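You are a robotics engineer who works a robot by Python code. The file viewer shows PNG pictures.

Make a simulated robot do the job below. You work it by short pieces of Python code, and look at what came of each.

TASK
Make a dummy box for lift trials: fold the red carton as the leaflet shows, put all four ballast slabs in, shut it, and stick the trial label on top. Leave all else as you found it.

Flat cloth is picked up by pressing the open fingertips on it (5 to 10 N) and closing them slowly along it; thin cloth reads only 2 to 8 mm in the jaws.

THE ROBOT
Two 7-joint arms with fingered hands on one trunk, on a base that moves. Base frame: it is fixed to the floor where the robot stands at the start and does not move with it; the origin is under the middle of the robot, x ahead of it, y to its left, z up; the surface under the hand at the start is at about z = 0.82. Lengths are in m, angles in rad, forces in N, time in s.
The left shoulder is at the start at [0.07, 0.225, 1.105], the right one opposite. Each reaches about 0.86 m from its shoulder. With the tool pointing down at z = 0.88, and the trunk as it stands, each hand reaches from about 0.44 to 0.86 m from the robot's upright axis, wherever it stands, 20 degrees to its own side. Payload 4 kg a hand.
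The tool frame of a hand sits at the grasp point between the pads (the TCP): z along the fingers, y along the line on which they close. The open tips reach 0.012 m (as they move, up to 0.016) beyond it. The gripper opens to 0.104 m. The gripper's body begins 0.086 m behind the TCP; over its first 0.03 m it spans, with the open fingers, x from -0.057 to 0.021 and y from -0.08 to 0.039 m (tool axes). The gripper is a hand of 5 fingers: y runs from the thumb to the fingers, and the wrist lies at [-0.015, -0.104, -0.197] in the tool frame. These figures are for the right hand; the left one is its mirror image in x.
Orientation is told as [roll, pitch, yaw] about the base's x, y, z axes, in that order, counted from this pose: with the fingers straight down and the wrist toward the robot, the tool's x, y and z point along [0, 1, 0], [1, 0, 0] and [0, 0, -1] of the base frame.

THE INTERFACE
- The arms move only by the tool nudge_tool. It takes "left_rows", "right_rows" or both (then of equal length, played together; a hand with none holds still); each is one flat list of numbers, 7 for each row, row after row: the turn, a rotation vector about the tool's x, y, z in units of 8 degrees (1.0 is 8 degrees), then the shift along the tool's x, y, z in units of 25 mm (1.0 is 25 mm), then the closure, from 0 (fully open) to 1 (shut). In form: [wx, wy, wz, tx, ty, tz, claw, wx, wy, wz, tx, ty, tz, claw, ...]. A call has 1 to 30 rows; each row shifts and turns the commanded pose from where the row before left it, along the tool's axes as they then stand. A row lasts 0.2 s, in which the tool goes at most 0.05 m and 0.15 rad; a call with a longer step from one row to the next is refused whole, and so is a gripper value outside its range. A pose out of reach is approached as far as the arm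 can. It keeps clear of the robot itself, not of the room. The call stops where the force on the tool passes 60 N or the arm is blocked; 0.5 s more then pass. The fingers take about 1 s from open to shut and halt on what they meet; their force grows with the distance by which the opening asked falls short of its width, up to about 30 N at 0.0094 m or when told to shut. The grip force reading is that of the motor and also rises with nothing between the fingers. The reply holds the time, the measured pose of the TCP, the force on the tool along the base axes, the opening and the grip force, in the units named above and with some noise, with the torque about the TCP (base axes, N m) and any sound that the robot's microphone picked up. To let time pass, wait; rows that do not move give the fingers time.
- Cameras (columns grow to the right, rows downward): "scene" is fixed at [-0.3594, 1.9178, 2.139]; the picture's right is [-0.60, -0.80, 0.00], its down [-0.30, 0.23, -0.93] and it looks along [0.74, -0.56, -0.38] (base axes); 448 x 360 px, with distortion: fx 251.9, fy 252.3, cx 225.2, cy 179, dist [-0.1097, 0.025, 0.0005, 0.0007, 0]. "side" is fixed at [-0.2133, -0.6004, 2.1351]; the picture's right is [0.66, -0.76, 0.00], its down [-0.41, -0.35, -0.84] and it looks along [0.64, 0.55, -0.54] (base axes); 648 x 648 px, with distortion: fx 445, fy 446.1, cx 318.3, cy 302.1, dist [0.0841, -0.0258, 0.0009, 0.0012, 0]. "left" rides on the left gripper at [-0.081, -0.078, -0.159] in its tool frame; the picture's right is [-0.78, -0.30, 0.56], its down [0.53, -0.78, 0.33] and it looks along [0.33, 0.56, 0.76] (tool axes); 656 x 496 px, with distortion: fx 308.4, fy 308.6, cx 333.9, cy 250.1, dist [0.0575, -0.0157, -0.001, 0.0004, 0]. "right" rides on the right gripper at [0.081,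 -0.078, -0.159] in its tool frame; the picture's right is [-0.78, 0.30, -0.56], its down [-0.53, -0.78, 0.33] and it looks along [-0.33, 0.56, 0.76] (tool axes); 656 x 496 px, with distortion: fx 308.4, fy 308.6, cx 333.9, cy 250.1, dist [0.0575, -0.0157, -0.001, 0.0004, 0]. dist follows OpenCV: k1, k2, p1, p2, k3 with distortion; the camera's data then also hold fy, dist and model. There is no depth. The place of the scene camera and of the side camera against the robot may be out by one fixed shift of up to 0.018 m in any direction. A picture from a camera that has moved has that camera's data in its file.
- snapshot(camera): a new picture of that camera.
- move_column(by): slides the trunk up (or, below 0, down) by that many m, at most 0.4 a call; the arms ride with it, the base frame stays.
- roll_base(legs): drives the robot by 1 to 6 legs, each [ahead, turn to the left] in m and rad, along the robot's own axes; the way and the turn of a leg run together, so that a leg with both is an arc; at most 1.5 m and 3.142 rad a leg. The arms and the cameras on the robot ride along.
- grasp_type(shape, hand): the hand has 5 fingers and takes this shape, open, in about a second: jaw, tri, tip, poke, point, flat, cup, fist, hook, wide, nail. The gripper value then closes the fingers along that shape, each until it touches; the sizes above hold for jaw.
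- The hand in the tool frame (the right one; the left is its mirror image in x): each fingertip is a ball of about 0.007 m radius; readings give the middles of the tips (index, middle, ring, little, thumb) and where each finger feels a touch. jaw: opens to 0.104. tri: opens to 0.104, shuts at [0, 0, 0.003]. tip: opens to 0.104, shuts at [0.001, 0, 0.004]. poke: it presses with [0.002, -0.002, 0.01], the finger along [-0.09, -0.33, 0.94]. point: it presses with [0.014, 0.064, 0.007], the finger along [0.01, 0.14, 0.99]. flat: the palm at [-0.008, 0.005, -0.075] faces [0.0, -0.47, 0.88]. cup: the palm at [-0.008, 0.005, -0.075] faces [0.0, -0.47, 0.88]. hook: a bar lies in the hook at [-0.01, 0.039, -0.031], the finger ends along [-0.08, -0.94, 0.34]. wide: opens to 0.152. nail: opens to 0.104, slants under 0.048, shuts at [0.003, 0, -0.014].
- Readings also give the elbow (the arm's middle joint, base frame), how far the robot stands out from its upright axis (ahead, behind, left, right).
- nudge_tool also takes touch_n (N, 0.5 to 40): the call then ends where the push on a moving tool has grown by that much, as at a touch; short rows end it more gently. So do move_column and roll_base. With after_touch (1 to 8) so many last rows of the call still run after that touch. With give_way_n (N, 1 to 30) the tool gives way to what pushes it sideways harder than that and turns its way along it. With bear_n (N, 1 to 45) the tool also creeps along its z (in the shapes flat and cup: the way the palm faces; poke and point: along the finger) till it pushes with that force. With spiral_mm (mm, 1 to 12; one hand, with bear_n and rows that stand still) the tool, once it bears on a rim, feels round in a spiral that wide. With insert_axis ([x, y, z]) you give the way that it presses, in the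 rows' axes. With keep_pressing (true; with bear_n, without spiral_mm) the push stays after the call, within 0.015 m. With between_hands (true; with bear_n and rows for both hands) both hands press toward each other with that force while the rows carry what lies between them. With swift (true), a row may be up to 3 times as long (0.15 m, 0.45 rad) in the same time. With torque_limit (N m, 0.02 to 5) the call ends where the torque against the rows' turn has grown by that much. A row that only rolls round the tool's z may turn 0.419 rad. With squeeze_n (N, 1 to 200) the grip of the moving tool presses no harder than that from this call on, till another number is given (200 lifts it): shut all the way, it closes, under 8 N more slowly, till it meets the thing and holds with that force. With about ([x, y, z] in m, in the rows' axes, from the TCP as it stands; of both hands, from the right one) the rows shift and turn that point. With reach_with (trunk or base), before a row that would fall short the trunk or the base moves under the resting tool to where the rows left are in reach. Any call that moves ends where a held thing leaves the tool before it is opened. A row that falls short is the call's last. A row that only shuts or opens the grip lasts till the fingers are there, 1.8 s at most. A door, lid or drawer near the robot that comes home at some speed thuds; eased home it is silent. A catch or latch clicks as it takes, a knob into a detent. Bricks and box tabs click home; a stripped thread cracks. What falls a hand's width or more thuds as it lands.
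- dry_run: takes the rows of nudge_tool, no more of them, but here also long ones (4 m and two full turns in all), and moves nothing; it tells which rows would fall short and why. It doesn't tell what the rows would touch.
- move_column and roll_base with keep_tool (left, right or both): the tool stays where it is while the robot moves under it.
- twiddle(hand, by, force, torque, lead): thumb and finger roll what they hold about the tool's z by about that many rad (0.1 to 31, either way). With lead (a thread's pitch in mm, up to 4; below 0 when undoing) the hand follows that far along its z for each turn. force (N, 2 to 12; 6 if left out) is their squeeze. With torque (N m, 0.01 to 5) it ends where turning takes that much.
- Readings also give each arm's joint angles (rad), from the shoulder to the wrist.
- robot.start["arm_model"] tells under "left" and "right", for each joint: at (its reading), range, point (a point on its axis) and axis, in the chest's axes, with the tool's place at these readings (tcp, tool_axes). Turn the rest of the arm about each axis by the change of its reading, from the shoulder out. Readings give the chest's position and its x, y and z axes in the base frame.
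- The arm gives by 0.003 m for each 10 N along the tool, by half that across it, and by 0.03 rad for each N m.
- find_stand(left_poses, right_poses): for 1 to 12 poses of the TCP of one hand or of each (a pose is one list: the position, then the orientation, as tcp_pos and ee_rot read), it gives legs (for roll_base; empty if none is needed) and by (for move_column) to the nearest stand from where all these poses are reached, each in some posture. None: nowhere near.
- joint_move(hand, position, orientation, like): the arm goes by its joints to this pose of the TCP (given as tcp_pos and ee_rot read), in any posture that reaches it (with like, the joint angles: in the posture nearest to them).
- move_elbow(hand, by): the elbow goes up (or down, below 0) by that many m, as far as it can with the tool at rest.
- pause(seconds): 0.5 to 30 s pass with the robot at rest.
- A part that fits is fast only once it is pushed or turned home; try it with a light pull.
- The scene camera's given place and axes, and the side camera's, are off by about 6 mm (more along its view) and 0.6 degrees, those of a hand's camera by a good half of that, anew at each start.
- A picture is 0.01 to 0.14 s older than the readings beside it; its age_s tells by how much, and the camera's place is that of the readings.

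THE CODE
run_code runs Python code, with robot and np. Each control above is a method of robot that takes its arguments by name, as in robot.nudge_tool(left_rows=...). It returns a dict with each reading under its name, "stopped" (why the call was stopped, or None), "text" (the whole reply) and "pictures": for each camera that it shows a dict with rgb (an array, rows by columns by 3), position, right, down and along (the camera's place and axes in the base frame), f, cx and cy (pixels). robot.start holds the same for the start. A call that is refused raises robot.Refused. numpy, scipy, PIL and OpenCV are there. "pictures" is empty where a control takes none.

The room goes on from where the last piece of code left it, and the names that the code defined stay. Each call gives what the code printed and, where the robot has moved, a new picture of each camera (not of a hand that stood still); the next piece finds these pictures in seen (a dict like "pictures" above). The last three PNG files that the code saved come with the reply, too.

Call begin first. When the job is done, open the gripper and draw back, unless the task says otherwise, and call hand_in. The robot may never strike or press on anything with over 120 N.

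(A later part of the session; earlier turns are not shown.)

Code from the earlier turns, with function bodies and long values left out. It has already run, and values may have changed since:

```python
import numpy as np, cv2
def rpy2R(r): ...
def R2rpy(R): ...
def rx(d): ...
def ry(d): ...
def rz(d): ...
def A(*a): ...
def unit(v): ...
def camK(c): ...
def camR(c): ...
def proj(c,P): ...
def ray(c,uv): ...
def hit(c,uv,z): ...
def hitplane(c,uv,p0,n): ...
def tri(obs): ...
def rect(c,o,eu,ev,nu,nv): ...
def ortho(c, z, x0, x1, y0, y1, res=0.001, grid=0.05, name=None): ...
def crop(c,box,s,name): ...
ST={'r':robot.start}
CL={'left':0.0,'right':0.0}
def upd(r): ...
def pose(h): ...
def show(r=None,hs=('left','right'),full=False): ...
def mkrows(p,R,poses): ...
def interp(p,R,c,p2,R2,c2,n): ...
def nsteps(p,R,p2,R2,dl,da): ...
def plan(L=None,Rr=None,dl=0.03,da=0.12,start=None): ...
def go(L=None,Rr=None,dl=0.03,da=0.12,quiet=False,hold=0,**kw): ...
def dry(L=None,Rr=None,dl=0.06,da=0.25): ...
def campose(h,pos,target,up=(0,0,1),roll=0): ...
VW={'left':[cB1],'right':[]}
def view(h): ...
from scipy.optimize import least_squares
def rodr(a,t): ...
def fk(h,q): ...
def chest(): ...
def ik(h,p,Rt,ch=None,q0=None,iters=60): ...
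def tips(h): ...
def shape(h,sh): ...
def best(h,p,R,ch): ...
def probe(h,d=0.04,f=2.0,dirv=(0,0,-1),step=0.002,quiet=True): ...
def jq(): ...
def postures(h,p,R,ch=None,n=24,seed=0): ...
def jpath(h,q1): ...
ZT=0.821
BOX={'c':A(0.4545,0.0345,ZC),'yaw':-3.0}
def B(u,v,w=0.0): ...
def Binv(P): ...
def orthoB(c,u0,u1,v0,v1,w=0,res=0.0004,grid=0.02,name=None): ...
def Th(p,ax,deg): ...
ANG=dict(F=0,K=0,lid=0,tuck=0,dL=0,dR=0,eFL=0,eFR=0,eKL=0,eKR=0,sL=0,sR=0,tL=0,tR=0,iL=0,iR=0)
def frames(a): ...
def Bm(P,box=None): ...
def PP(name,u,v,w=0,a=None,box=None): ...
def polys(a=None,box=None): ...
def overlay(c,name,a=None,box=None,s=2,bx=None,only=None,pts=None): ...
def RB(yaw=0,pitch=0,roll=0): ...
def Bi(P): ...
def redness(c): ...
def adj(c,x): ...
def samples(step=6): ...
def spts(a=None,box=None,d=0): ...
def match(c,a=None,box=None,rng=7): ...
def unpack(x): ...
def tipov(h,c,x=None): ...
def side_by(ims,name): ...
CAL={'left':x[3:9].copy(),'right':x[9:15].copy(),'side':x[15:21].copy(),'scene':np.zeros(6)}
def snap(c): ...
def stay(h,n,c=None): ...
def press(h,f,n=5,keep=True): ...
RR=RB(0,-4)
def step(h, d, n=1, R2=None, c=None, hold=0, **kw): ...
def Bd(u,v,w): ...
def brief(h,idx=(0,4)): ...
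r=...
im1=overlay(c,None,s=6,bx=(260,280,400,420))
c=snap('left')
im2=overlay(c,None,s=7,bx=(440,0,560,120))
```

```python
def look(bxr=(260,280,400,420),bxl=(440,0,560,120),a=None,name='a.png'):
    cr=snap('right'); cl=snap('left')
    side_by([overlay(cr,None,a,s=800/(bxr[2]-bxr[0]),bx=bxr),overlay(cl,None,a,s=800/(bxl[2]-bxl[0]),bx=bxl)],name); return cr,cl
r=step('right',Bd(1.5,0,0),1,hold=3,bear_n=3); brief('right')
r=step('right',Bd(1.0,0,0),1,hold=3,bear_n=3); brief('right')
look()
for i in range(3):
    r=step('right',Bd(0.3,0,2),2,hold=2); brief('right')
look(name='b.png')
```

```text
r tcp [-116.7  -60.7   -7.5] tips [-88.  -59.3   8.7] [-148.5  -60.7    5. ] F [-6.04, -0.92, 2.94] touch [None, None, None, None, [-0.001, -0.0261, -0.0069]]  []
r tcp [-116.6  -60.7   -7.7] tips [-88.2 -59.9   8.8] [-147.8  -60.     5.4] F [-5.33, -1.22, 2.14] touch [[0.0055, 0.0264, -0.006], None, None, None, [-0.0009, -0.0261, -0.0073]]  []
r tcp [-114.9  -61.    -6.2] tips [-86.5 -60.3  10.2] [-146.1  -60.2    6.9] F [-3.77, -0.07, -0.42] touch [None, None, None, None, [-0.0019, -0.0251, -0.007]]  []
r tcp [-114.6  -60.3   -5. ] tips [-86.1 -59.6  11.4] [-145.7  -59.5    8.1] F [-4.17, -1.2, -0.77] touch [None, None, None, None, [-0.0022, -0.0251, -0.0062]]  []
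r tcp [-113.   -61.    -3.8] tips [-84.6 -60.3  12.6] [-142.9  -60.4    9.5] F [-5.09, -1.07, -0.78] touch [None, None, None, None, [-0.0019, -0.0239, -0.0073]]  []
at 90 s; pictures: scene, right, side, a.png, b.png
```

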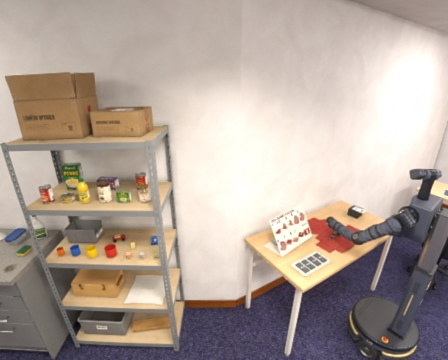

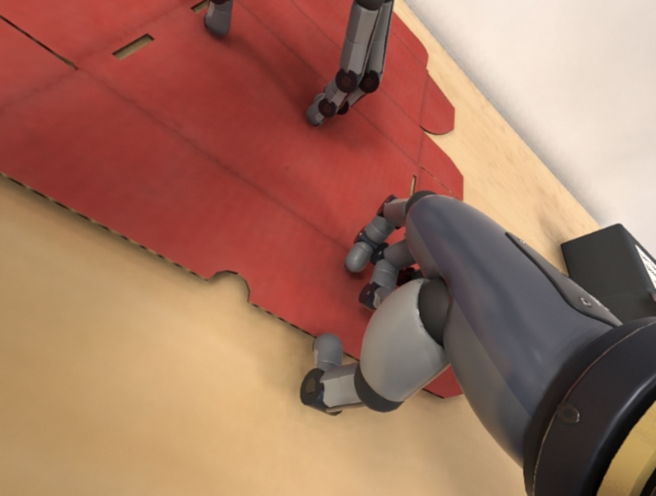

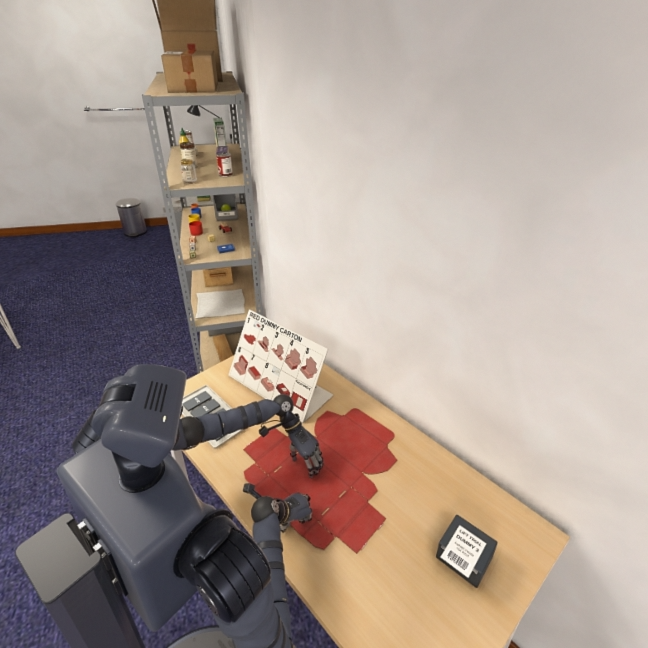

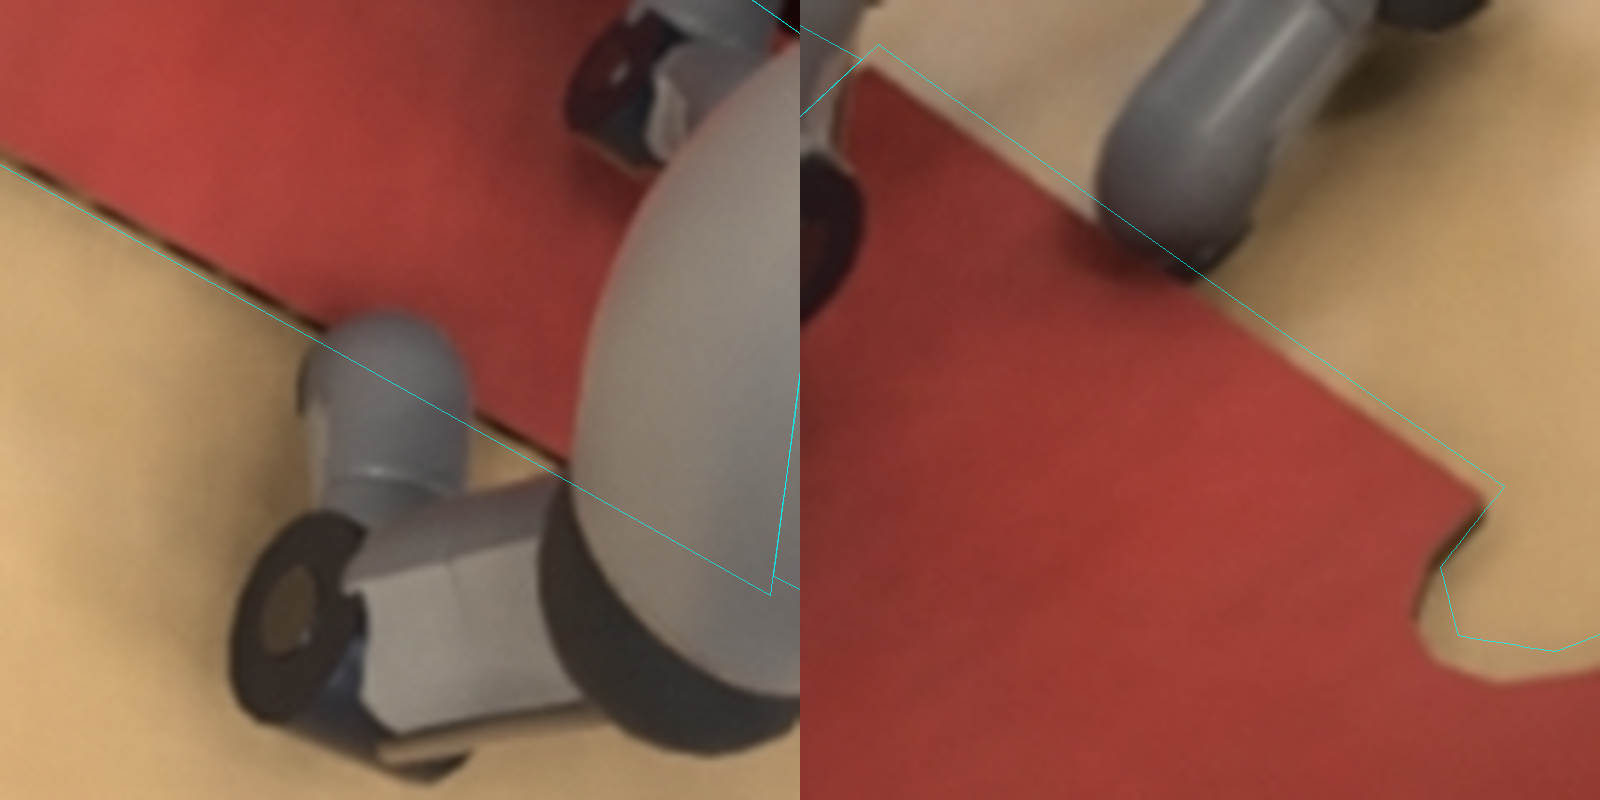

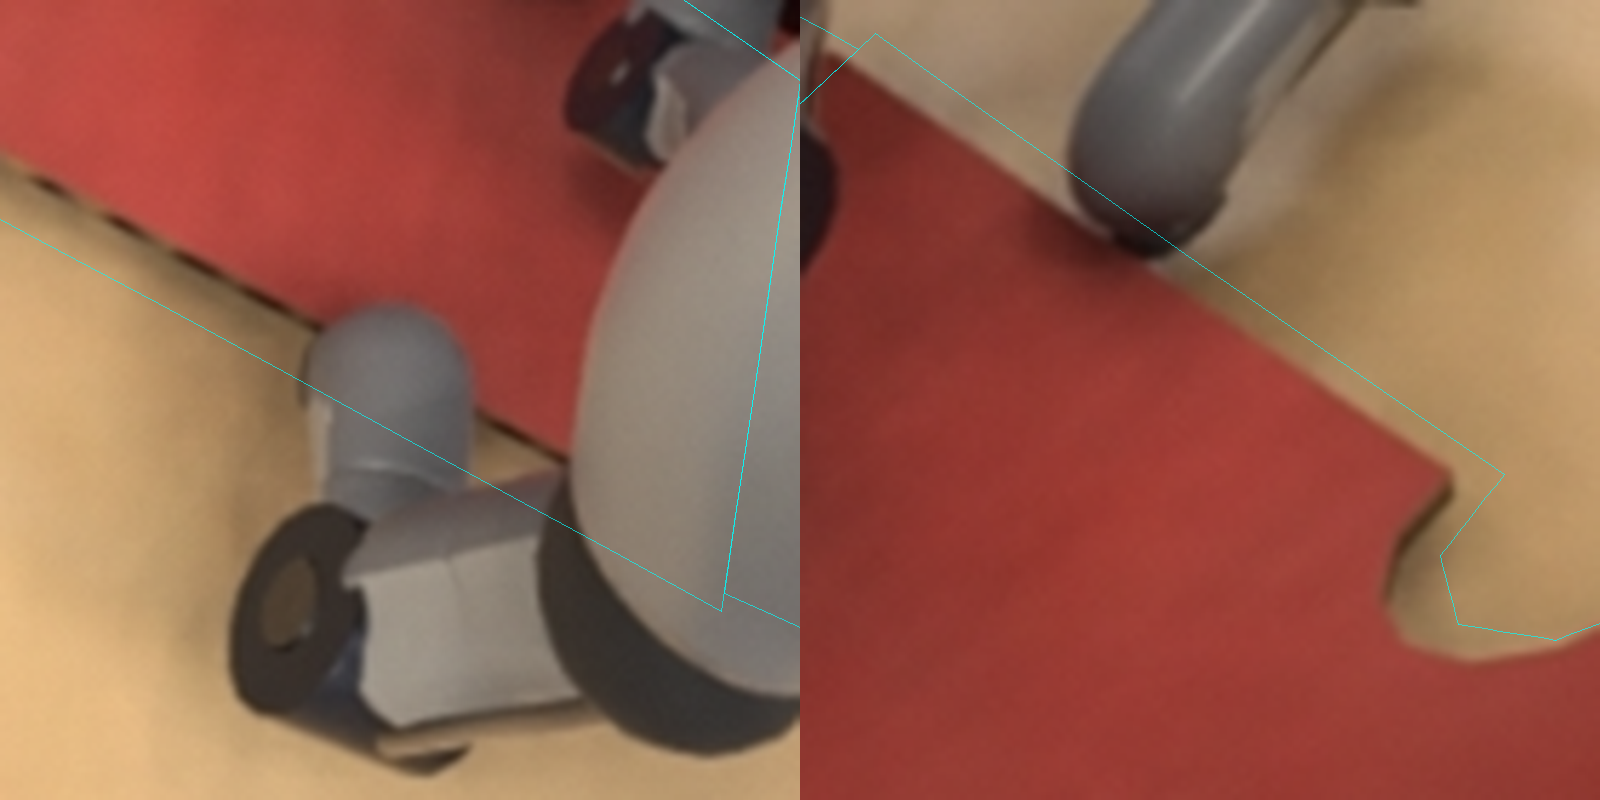

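```python
th=3.5
def arcd(t0,t1,r=69): 
    t0,t1=np.radians([t0,t1]); return r*(np.cos(t0)-np.cos(t1)), r*(np.sin(t1)-np.sin(t0))
for t1 in (8,13,18,23,28):
    du,dw=arcd(th,t1); r=step('right',Bd(du,0,dw),2,hold=2); th=t1; brief('right')
    if r['right_mean force'][0]>-1.0: break
look((160,180,460,440),(356,0,656,260),a={'F':th})
```

```text
r tcp [-111.7  -59.2    4.1] tips [-83.3 -58.4  20.6] [-143.   -57.8   17.5] F [-0.09, 0.0, 0.01] touch None  []
at 91 s; pictures: scene, right, side, a.png
```

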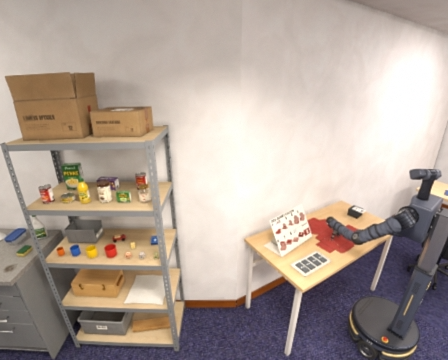

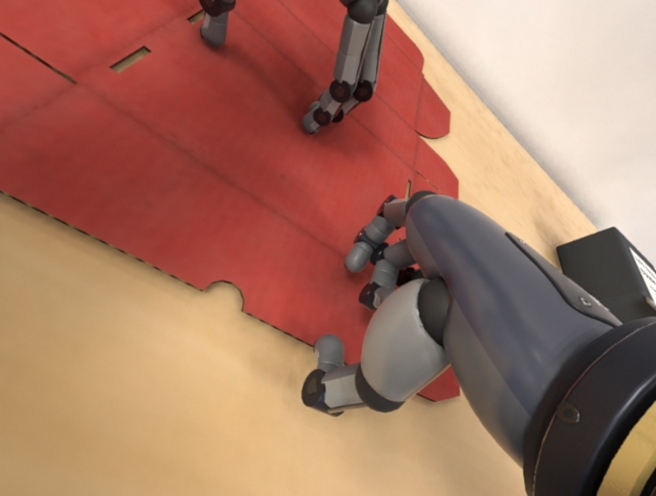

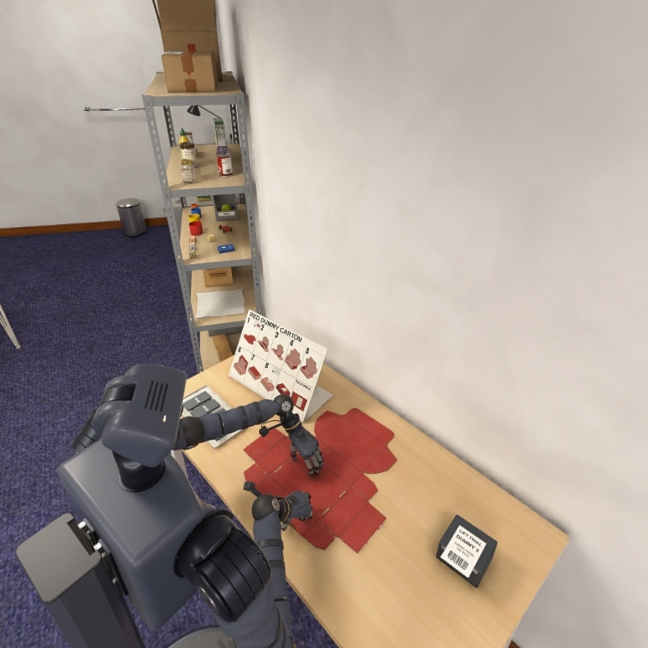

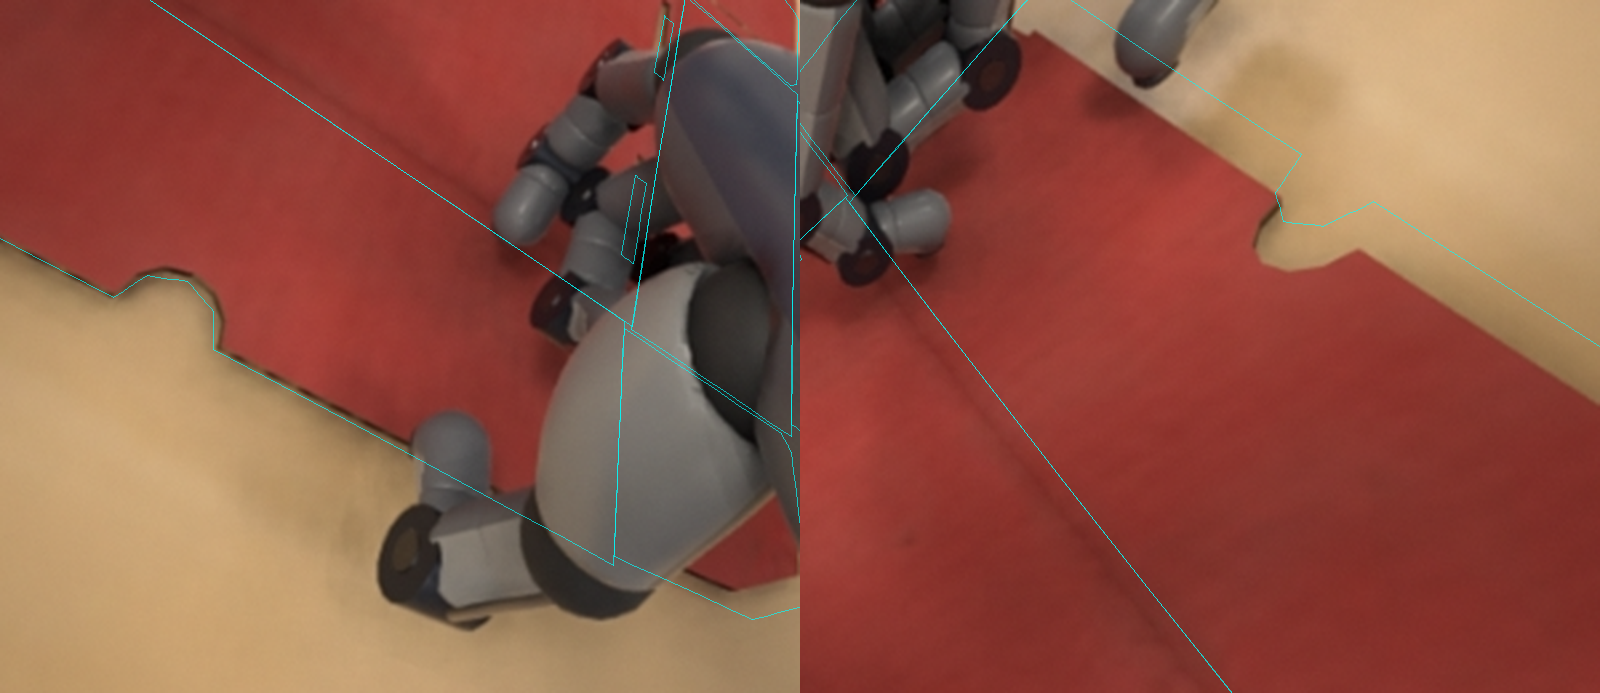

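```python
def fit(cs,free=(),pose_=True,iters=3,rng=7,apply=True,sig=8.0):
    free=list(free); a0=dict(ANG); b0=dict(BOX); x=np.zeros(3+len(free))
    def un(x): return {'c':b0['c']+A(x[0],x[1],0)*0.001,'yaw':b0['yaw']+x[2]},{k:a0[k]+x[3+i] for i,k in enumerate(free)}
    for it in range(iters):
        bx,a=un(x); M=[match(c,a,bx,rng if it<iters-1 else min(rng,5)) for c in cs]
        def res(x):
            bx,a=un(x); P=spts(a,bx)
            o=[((proj(c,P[m[:,0].astype(int)])-m[:,1:3])*m[:,3:5]).sum(1)*0.5 for c,m in zip(cs,M) if len(m)]
            return np.r_[np.concatenate(o),x[:3]/(10 if pose_ else 1e-3),x[3:]/sig]
        sol=least_squares(res,x,loss='soft_l1',f_scale=0.7); x=sol.x
    bx,a=un(x); print('fit n',[len(m) for m in M],'rms',round(np.sqrt(np.mean(sol.fun[:-len(x)]**2))*2,2),'d',np.round(x[:3],2),{k:round(v,1) for k,v in a.items()})
    if apply: BOX.update(bx); ANG.update(a)
    return bx,a
cr=snap('right'); cl=snap('left')
fit([cr,cl],['F'],rng=10)
side_by([overlay(cr,None,s=1.3),overlay(cl,None,s=1.3)],'a.png')
crop(cl,(455,0,525,50),18,'b.png')
```

```text
fit n [104, 88] rms 1.85 d [ 3.58 -2.51  1.34] {'F': np.float64(0.6)}
at 91 s; pictures: a.png, b.png
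```

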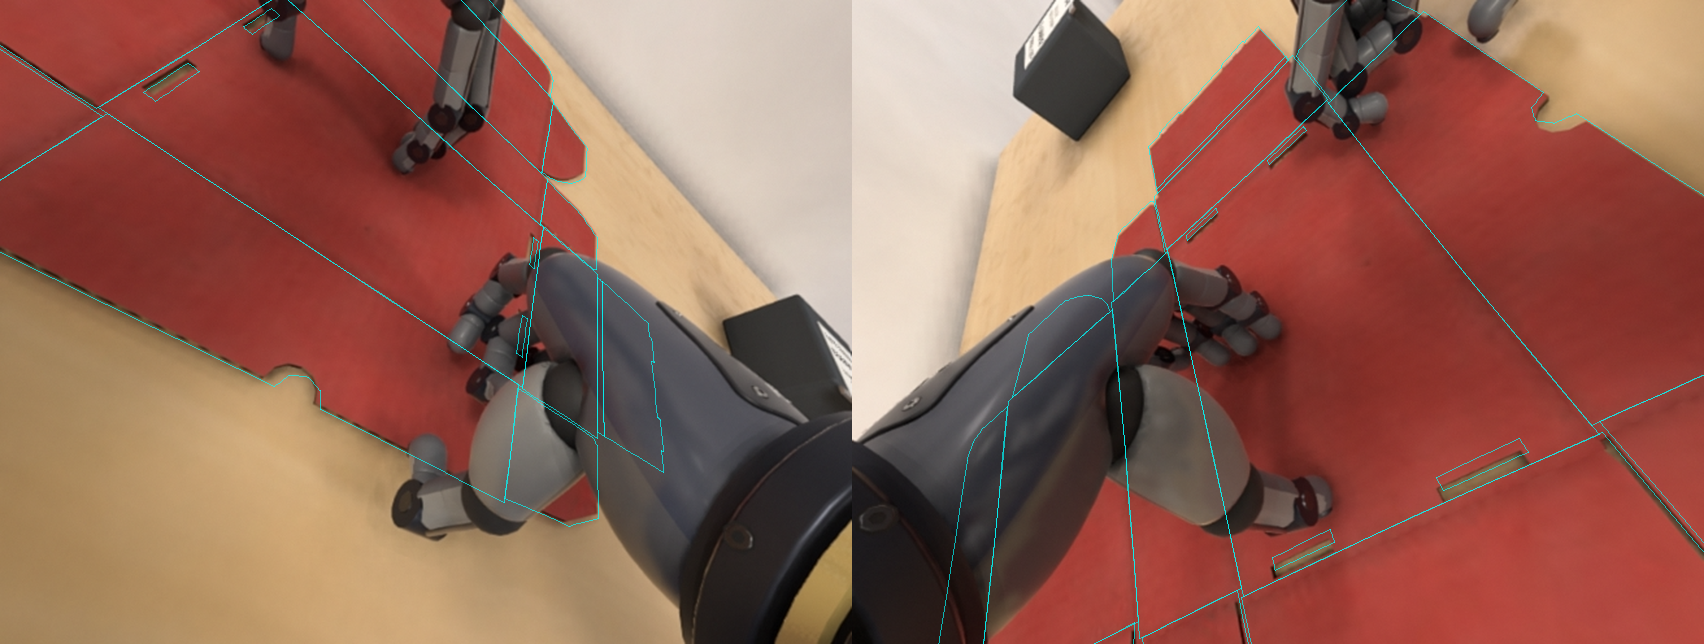

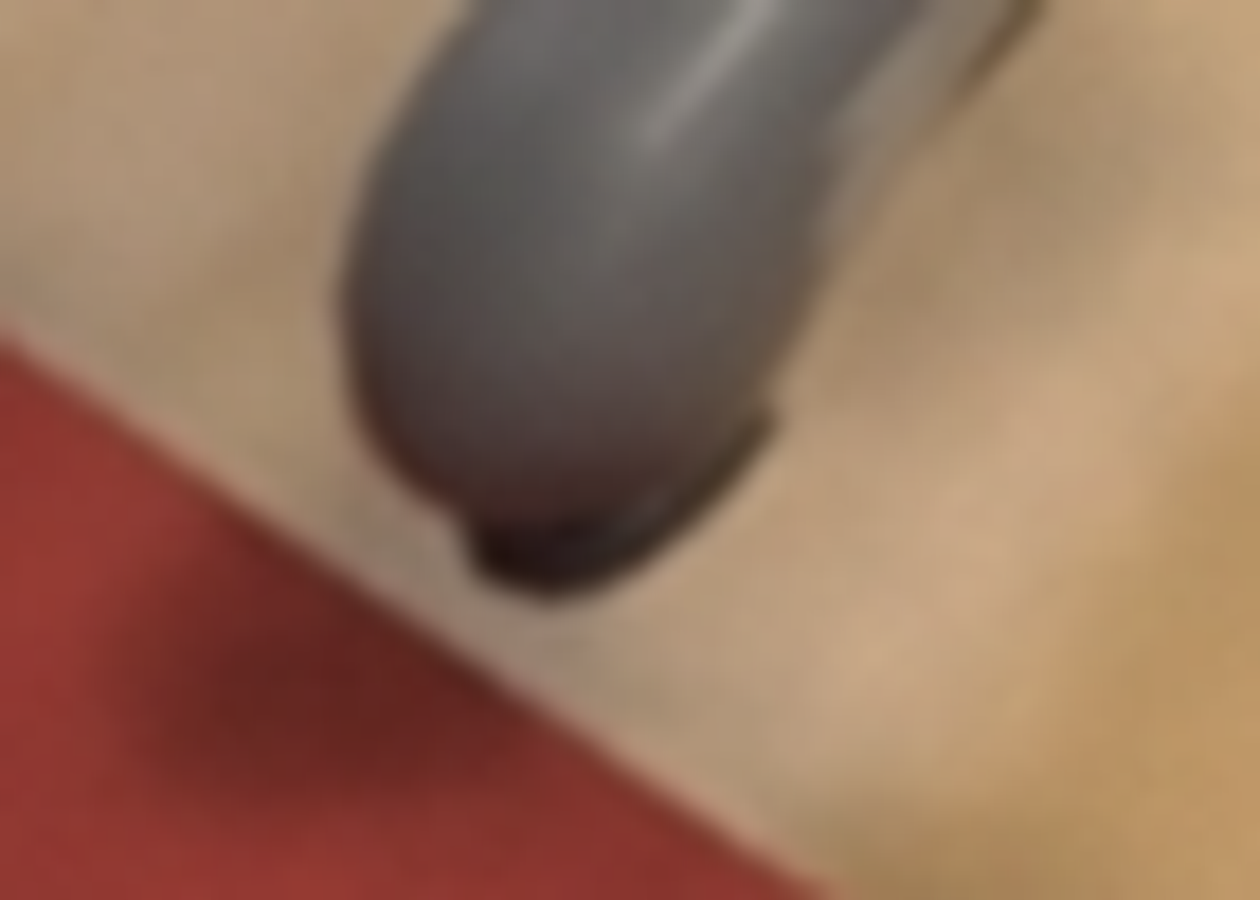

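```python
r=press('left',24,6)
RR=RB(0,-2.5)
r=go(Rr=[(Bm((-127,-50,8)),RR,0.55),(Bm((-127,-50,-3)),RR,0.55)],quiet=True,dl=0.01)
r=probe('right',0.012,2.0,step=0.001); brief('right')
r=press('right',3,3,False); brief('right')
for i in range(12):
    r=step('right',Bd(1.3,0,0),1,hold=3,bear_n=3); brief('right')
    if r['right_mean force'][0]<-3: break
look(bxl=(430,0,550,120))
```

```text
t=92.7 stopped: None
  left p [0.4789 0.0799 0.8339] rpy [  0.6  -0.3 -92.9] F [0.3, 0.7, 25.3] T [-0.04, 0.14, -0.02] w 0.0707 g 0.8
   | left_mean force: [-0.07, 0.85, 21.49]
   | left_still pressing with: 24
   | left_touch: [[-0.0103, 0.0461, 0.0113], [0.0073, 0.0419, 0.0107], -, -, [-0.0039, -0.0486, 0.0112]]
   | right_mean force: [-0.1, 0.12, -0.2]
   | left joints allow a turn about the tool's z of: [0.698, -2.094]
r tcp [-124.9  -48.1   -7.8] tips [-95.6 -47.9   7.1] [-157.6  -47.1    5.2] F [0.2, 0.6, 1.2] touch [[0.0049, 0.0268, -0.0065], None, None, None, None] stopped in row 7 (right hand): the force on the tool changed by as much as was asked; the commanded pose now lies on the row's line, as far along as the tool got []
t=97.5 stopped: None
  right p [ 0.3286 -0.0164  0.8154] rpy [-0.2 -2.8 -1.8] F [-0.7, 0.2, 3.9] T [0.04, 0.01, 0.0] w 0.0476 g 0.1
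   | left_mean force: [0.12, 0.54, 23.21]
   | left_still pressing with: 24
   | left_touch: [[-0.0095, 0.0467, 0.0102], [0.0071, 0.0424, 0.0113], -, -, [-0.0038, -0.0492, 0.0115]]
   | right_mean force: [-0.35, -0.01, 2.89]
   | right_touch: [[0.005, 0.0262, -0.0063], -, -, -, [-0.0026, -0.0255, -0.0065]]
   | right joints allow a turn about the tool's z of: [0.698, -4.538]
r tcp [-126.1  -48.3   -7.4] tips [-96.9 -48.2   7.6] [-158.9  -47.4    5.4] F [-0.35, -0.01, 2.89] touch [[0.005, 0.0262, -0.0063], None, None, None, [-0.0026, -0.0255, -0.0065]]  []
r tcp [-122.7  -48.8   -9.1] tips [-93.5 -48.7   5.9] [-154.3  -47.5    4.5] F [-0.8, -0.12, 2.39] touch [[0.0035, 0.026, -0.0064], None, None, None, None]  []
r tcp [-122.1  -48.9   -7. ] tips [-92.1 -47.9   8.4] [-153.7  -47.5    6.5] F [-1.2, -0.28, 2.96] touch [[0.0042, 0.0274, -0.0063], None, None, None, None]  []
r tcp [-121.4  -48.7   -7.6] tips [-92.2 -47.7   7.2] [-153.   -47.3    6. ] F [-1.46, -0.07, 2.81] touch [[0.004, 0.0268, -0.006], None, None, None, None]  []
r tcp [-120.4  -47.7   -6.4] tips [-89.5 -46.8   8.9] [-152.   -46.3    7.2] F [-1.1, -0.19, 3.06] touch [[0.0036, 0.0282, -0.0057], None, None, None, None]  []
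r tcp [-118.9  -49.4   -5.7] tips [-88.  -48.4   9.6] [-150.5  -48.     7.9] F [-0.92, -0.29, 2.9] touch [[0.0039, 0.0278, -0.0068], None, None, None, None]  []
r tcp [-117.   -49.    -7.4] tips [-87.5 -47.2   8.7] [-148.3  -47.7    5.5] F [-0.89, -0.93, 3.34] touch [[0.0044, 0.0265, -0.0057], None, None, None, None]  []
r tcp [-116.1  -49.    -7.1] tips [-85.5 -47.8   9.1] [-148.1  -48.3    6. ] F [-0.98, -0.44, 2.27] touch [[0.0039, 0.0283, -0.0059], None, None, None, [-0.0024, -0.0269, -0.007]]  []
r tcp [-116.2  -48.9   -7. ] tips [-85.5 -47.6   9.2] [-148.2  -48.2    6.2] F [-2.98, -1.1, 3.41] touch [[0.0044, 0.0278, -0.0068], None, None, None, [-0.002, -0.0268, -0.0074]]  []
r tcp [-116.2  -48.7   -7. ] tips [-85.5 -47.4   9.1] [-148.1  -48.     6.3] F [-5.6, -1.31, 3.21] touch [[0.0039, 0.0281, -0.0063], None, None, None, [-0.0026, -0.0264, -0.0052]]  []
at 107 s; pictures: scene, right, side, a.png
```

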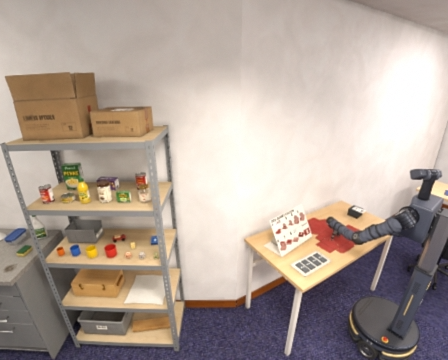

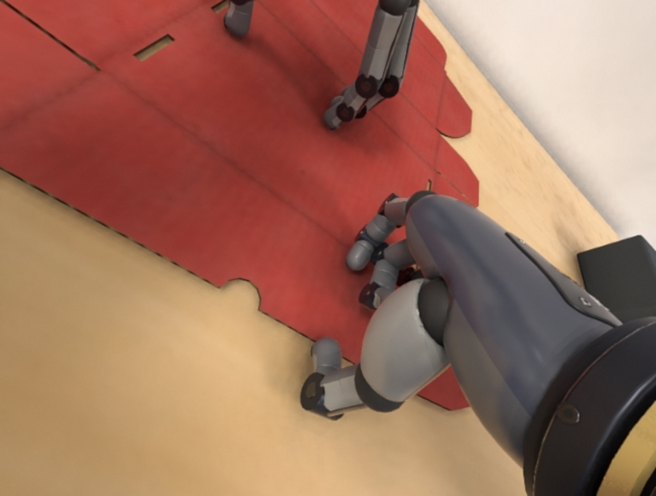

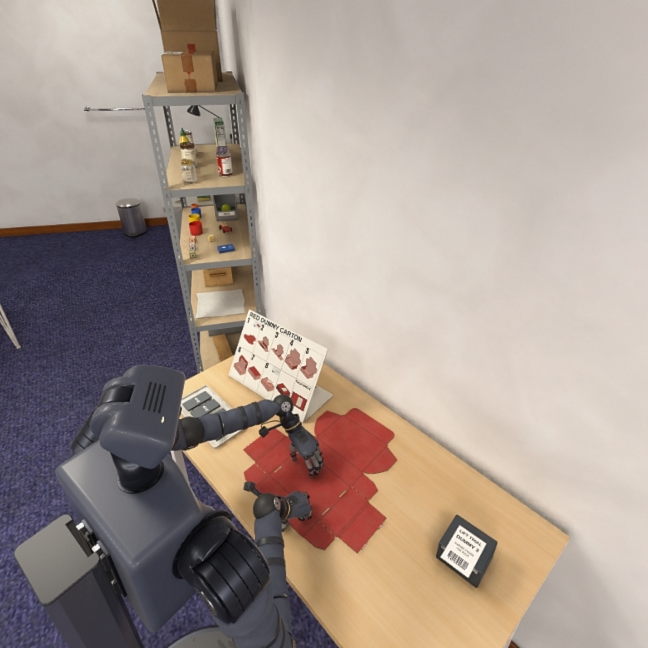

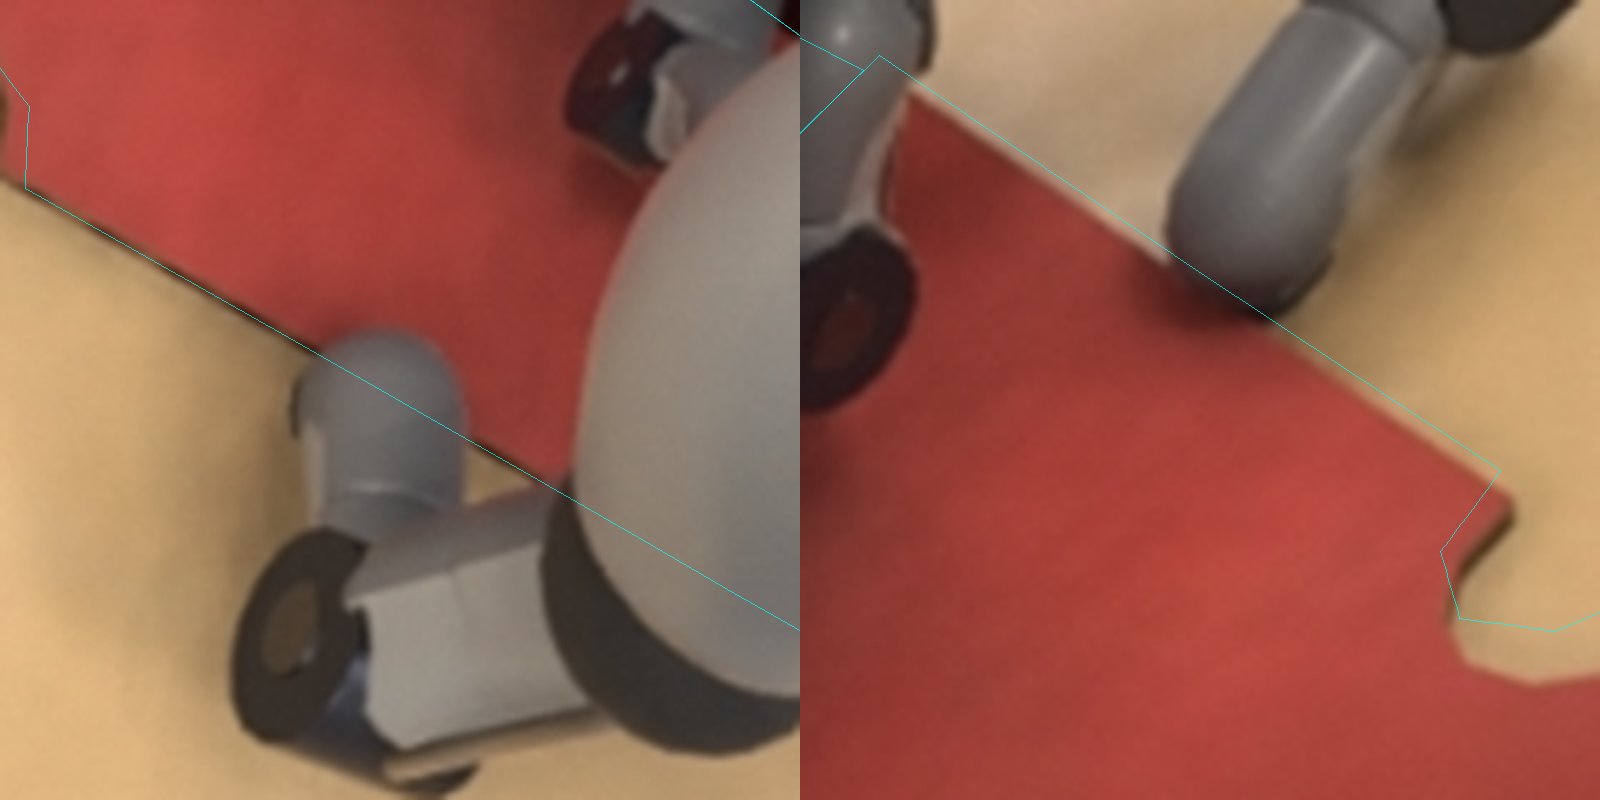

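```python
def rel(h,ds,Rs=None,cs=None,hold=0,**kw):
    p,R=pose(h); ps=[(p+d,R if Rs is None else Rs[i],CL[h] if cs is None else cs[i]) for i,d in enumerate(ds)]; ps+=[ps[-1]]*hold; CL[h]=ps[-1][2]
    return upd(robot.nudge_tool(**{h+'_rows':mkrows(p,R,ps)},**kw))
ds=[]
for t in (0,3,7,11,15,20):
    du,dw=arcd(0,t); ds.append(Bd(du+1.5+0.04*t,0,dw+0.5))
r=rel('right',ds,hold=2); brief('right')
look((160,180,460,440),(356,0,656,260),a={'F':20})
```

```text
r tcp [-106.4  -49.    16.6] tips [-76.7 -48.4  31.6] [-138.3  -48.    30.6] F [0.3, -0.02, 0.1] touch None  []
at 109 s; pictures: scene, right, side, a.png
```

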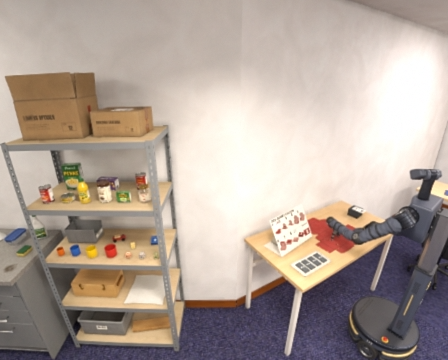

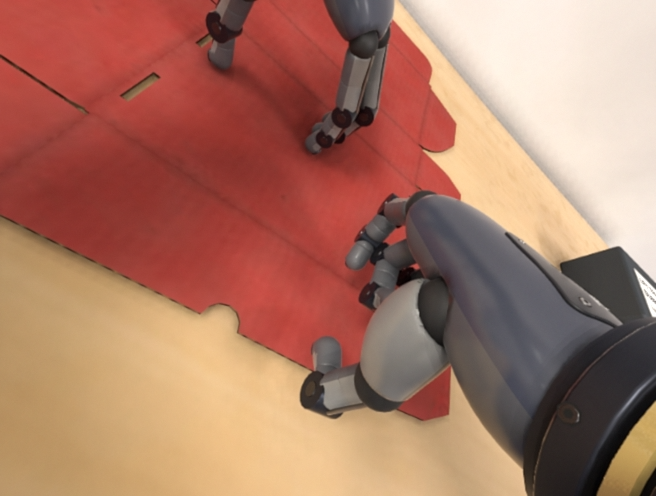

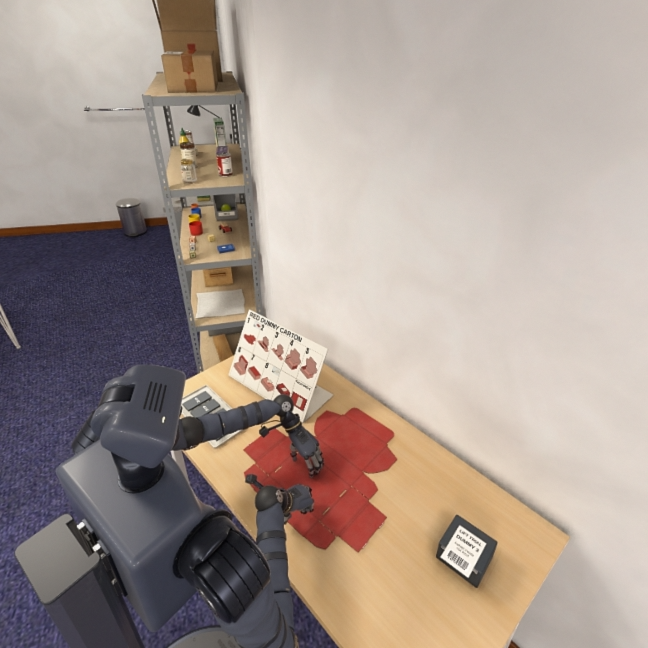

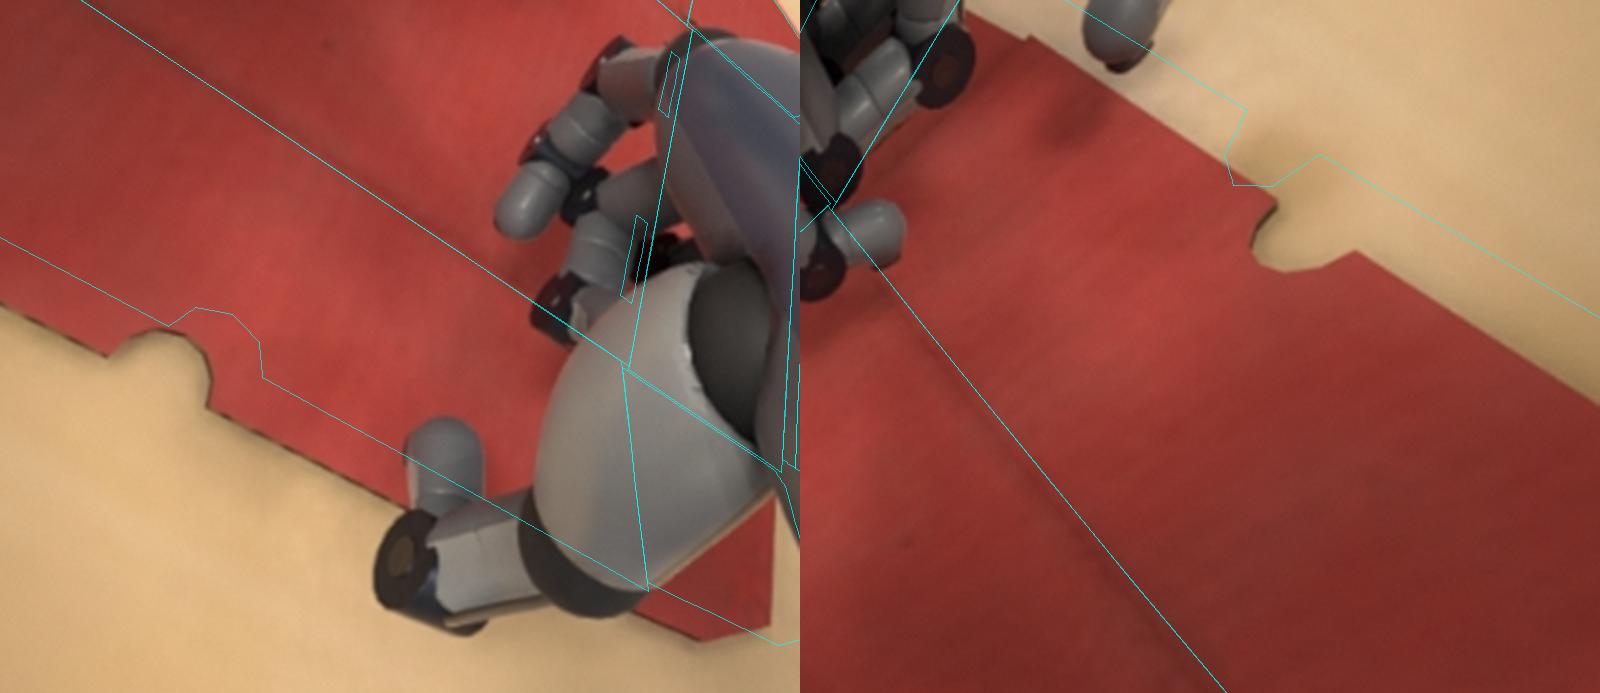

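```python
r=go(Rr=(Bm((-110,-190,130)),RB(20,10),0.57),quiet=True)
cr=snap('right'); cl=snap('left'); ANG['F']=0.5
fit([cr,cl],['F'])
c=adj(VW['left'][3],CAL['left'])
e=hit(adj(VW['left'][1],CAL['left']),[(520,488),(655,466)],ZT); print(e)
orthoB(cr,-0.30,0.0,-0.35,0.15,w=-0.0018,name='a.png')
orthoB(snap('side'),-0.30,0.5,-0.7,0.7,w=-0.0018,res=0.001,grid=0.05,name='b.png')
```

```text
fit n [134, 100] rms 1.52 d [ 0.64 -0.57  0.51] {'F': np.float64(-1.3)}
[[0.2351 0.2003 0.821 ]
 [0.2256 0.0917 0.821 ]]
at 111 s; pictures: scene, right, side, a.png, b.png
```

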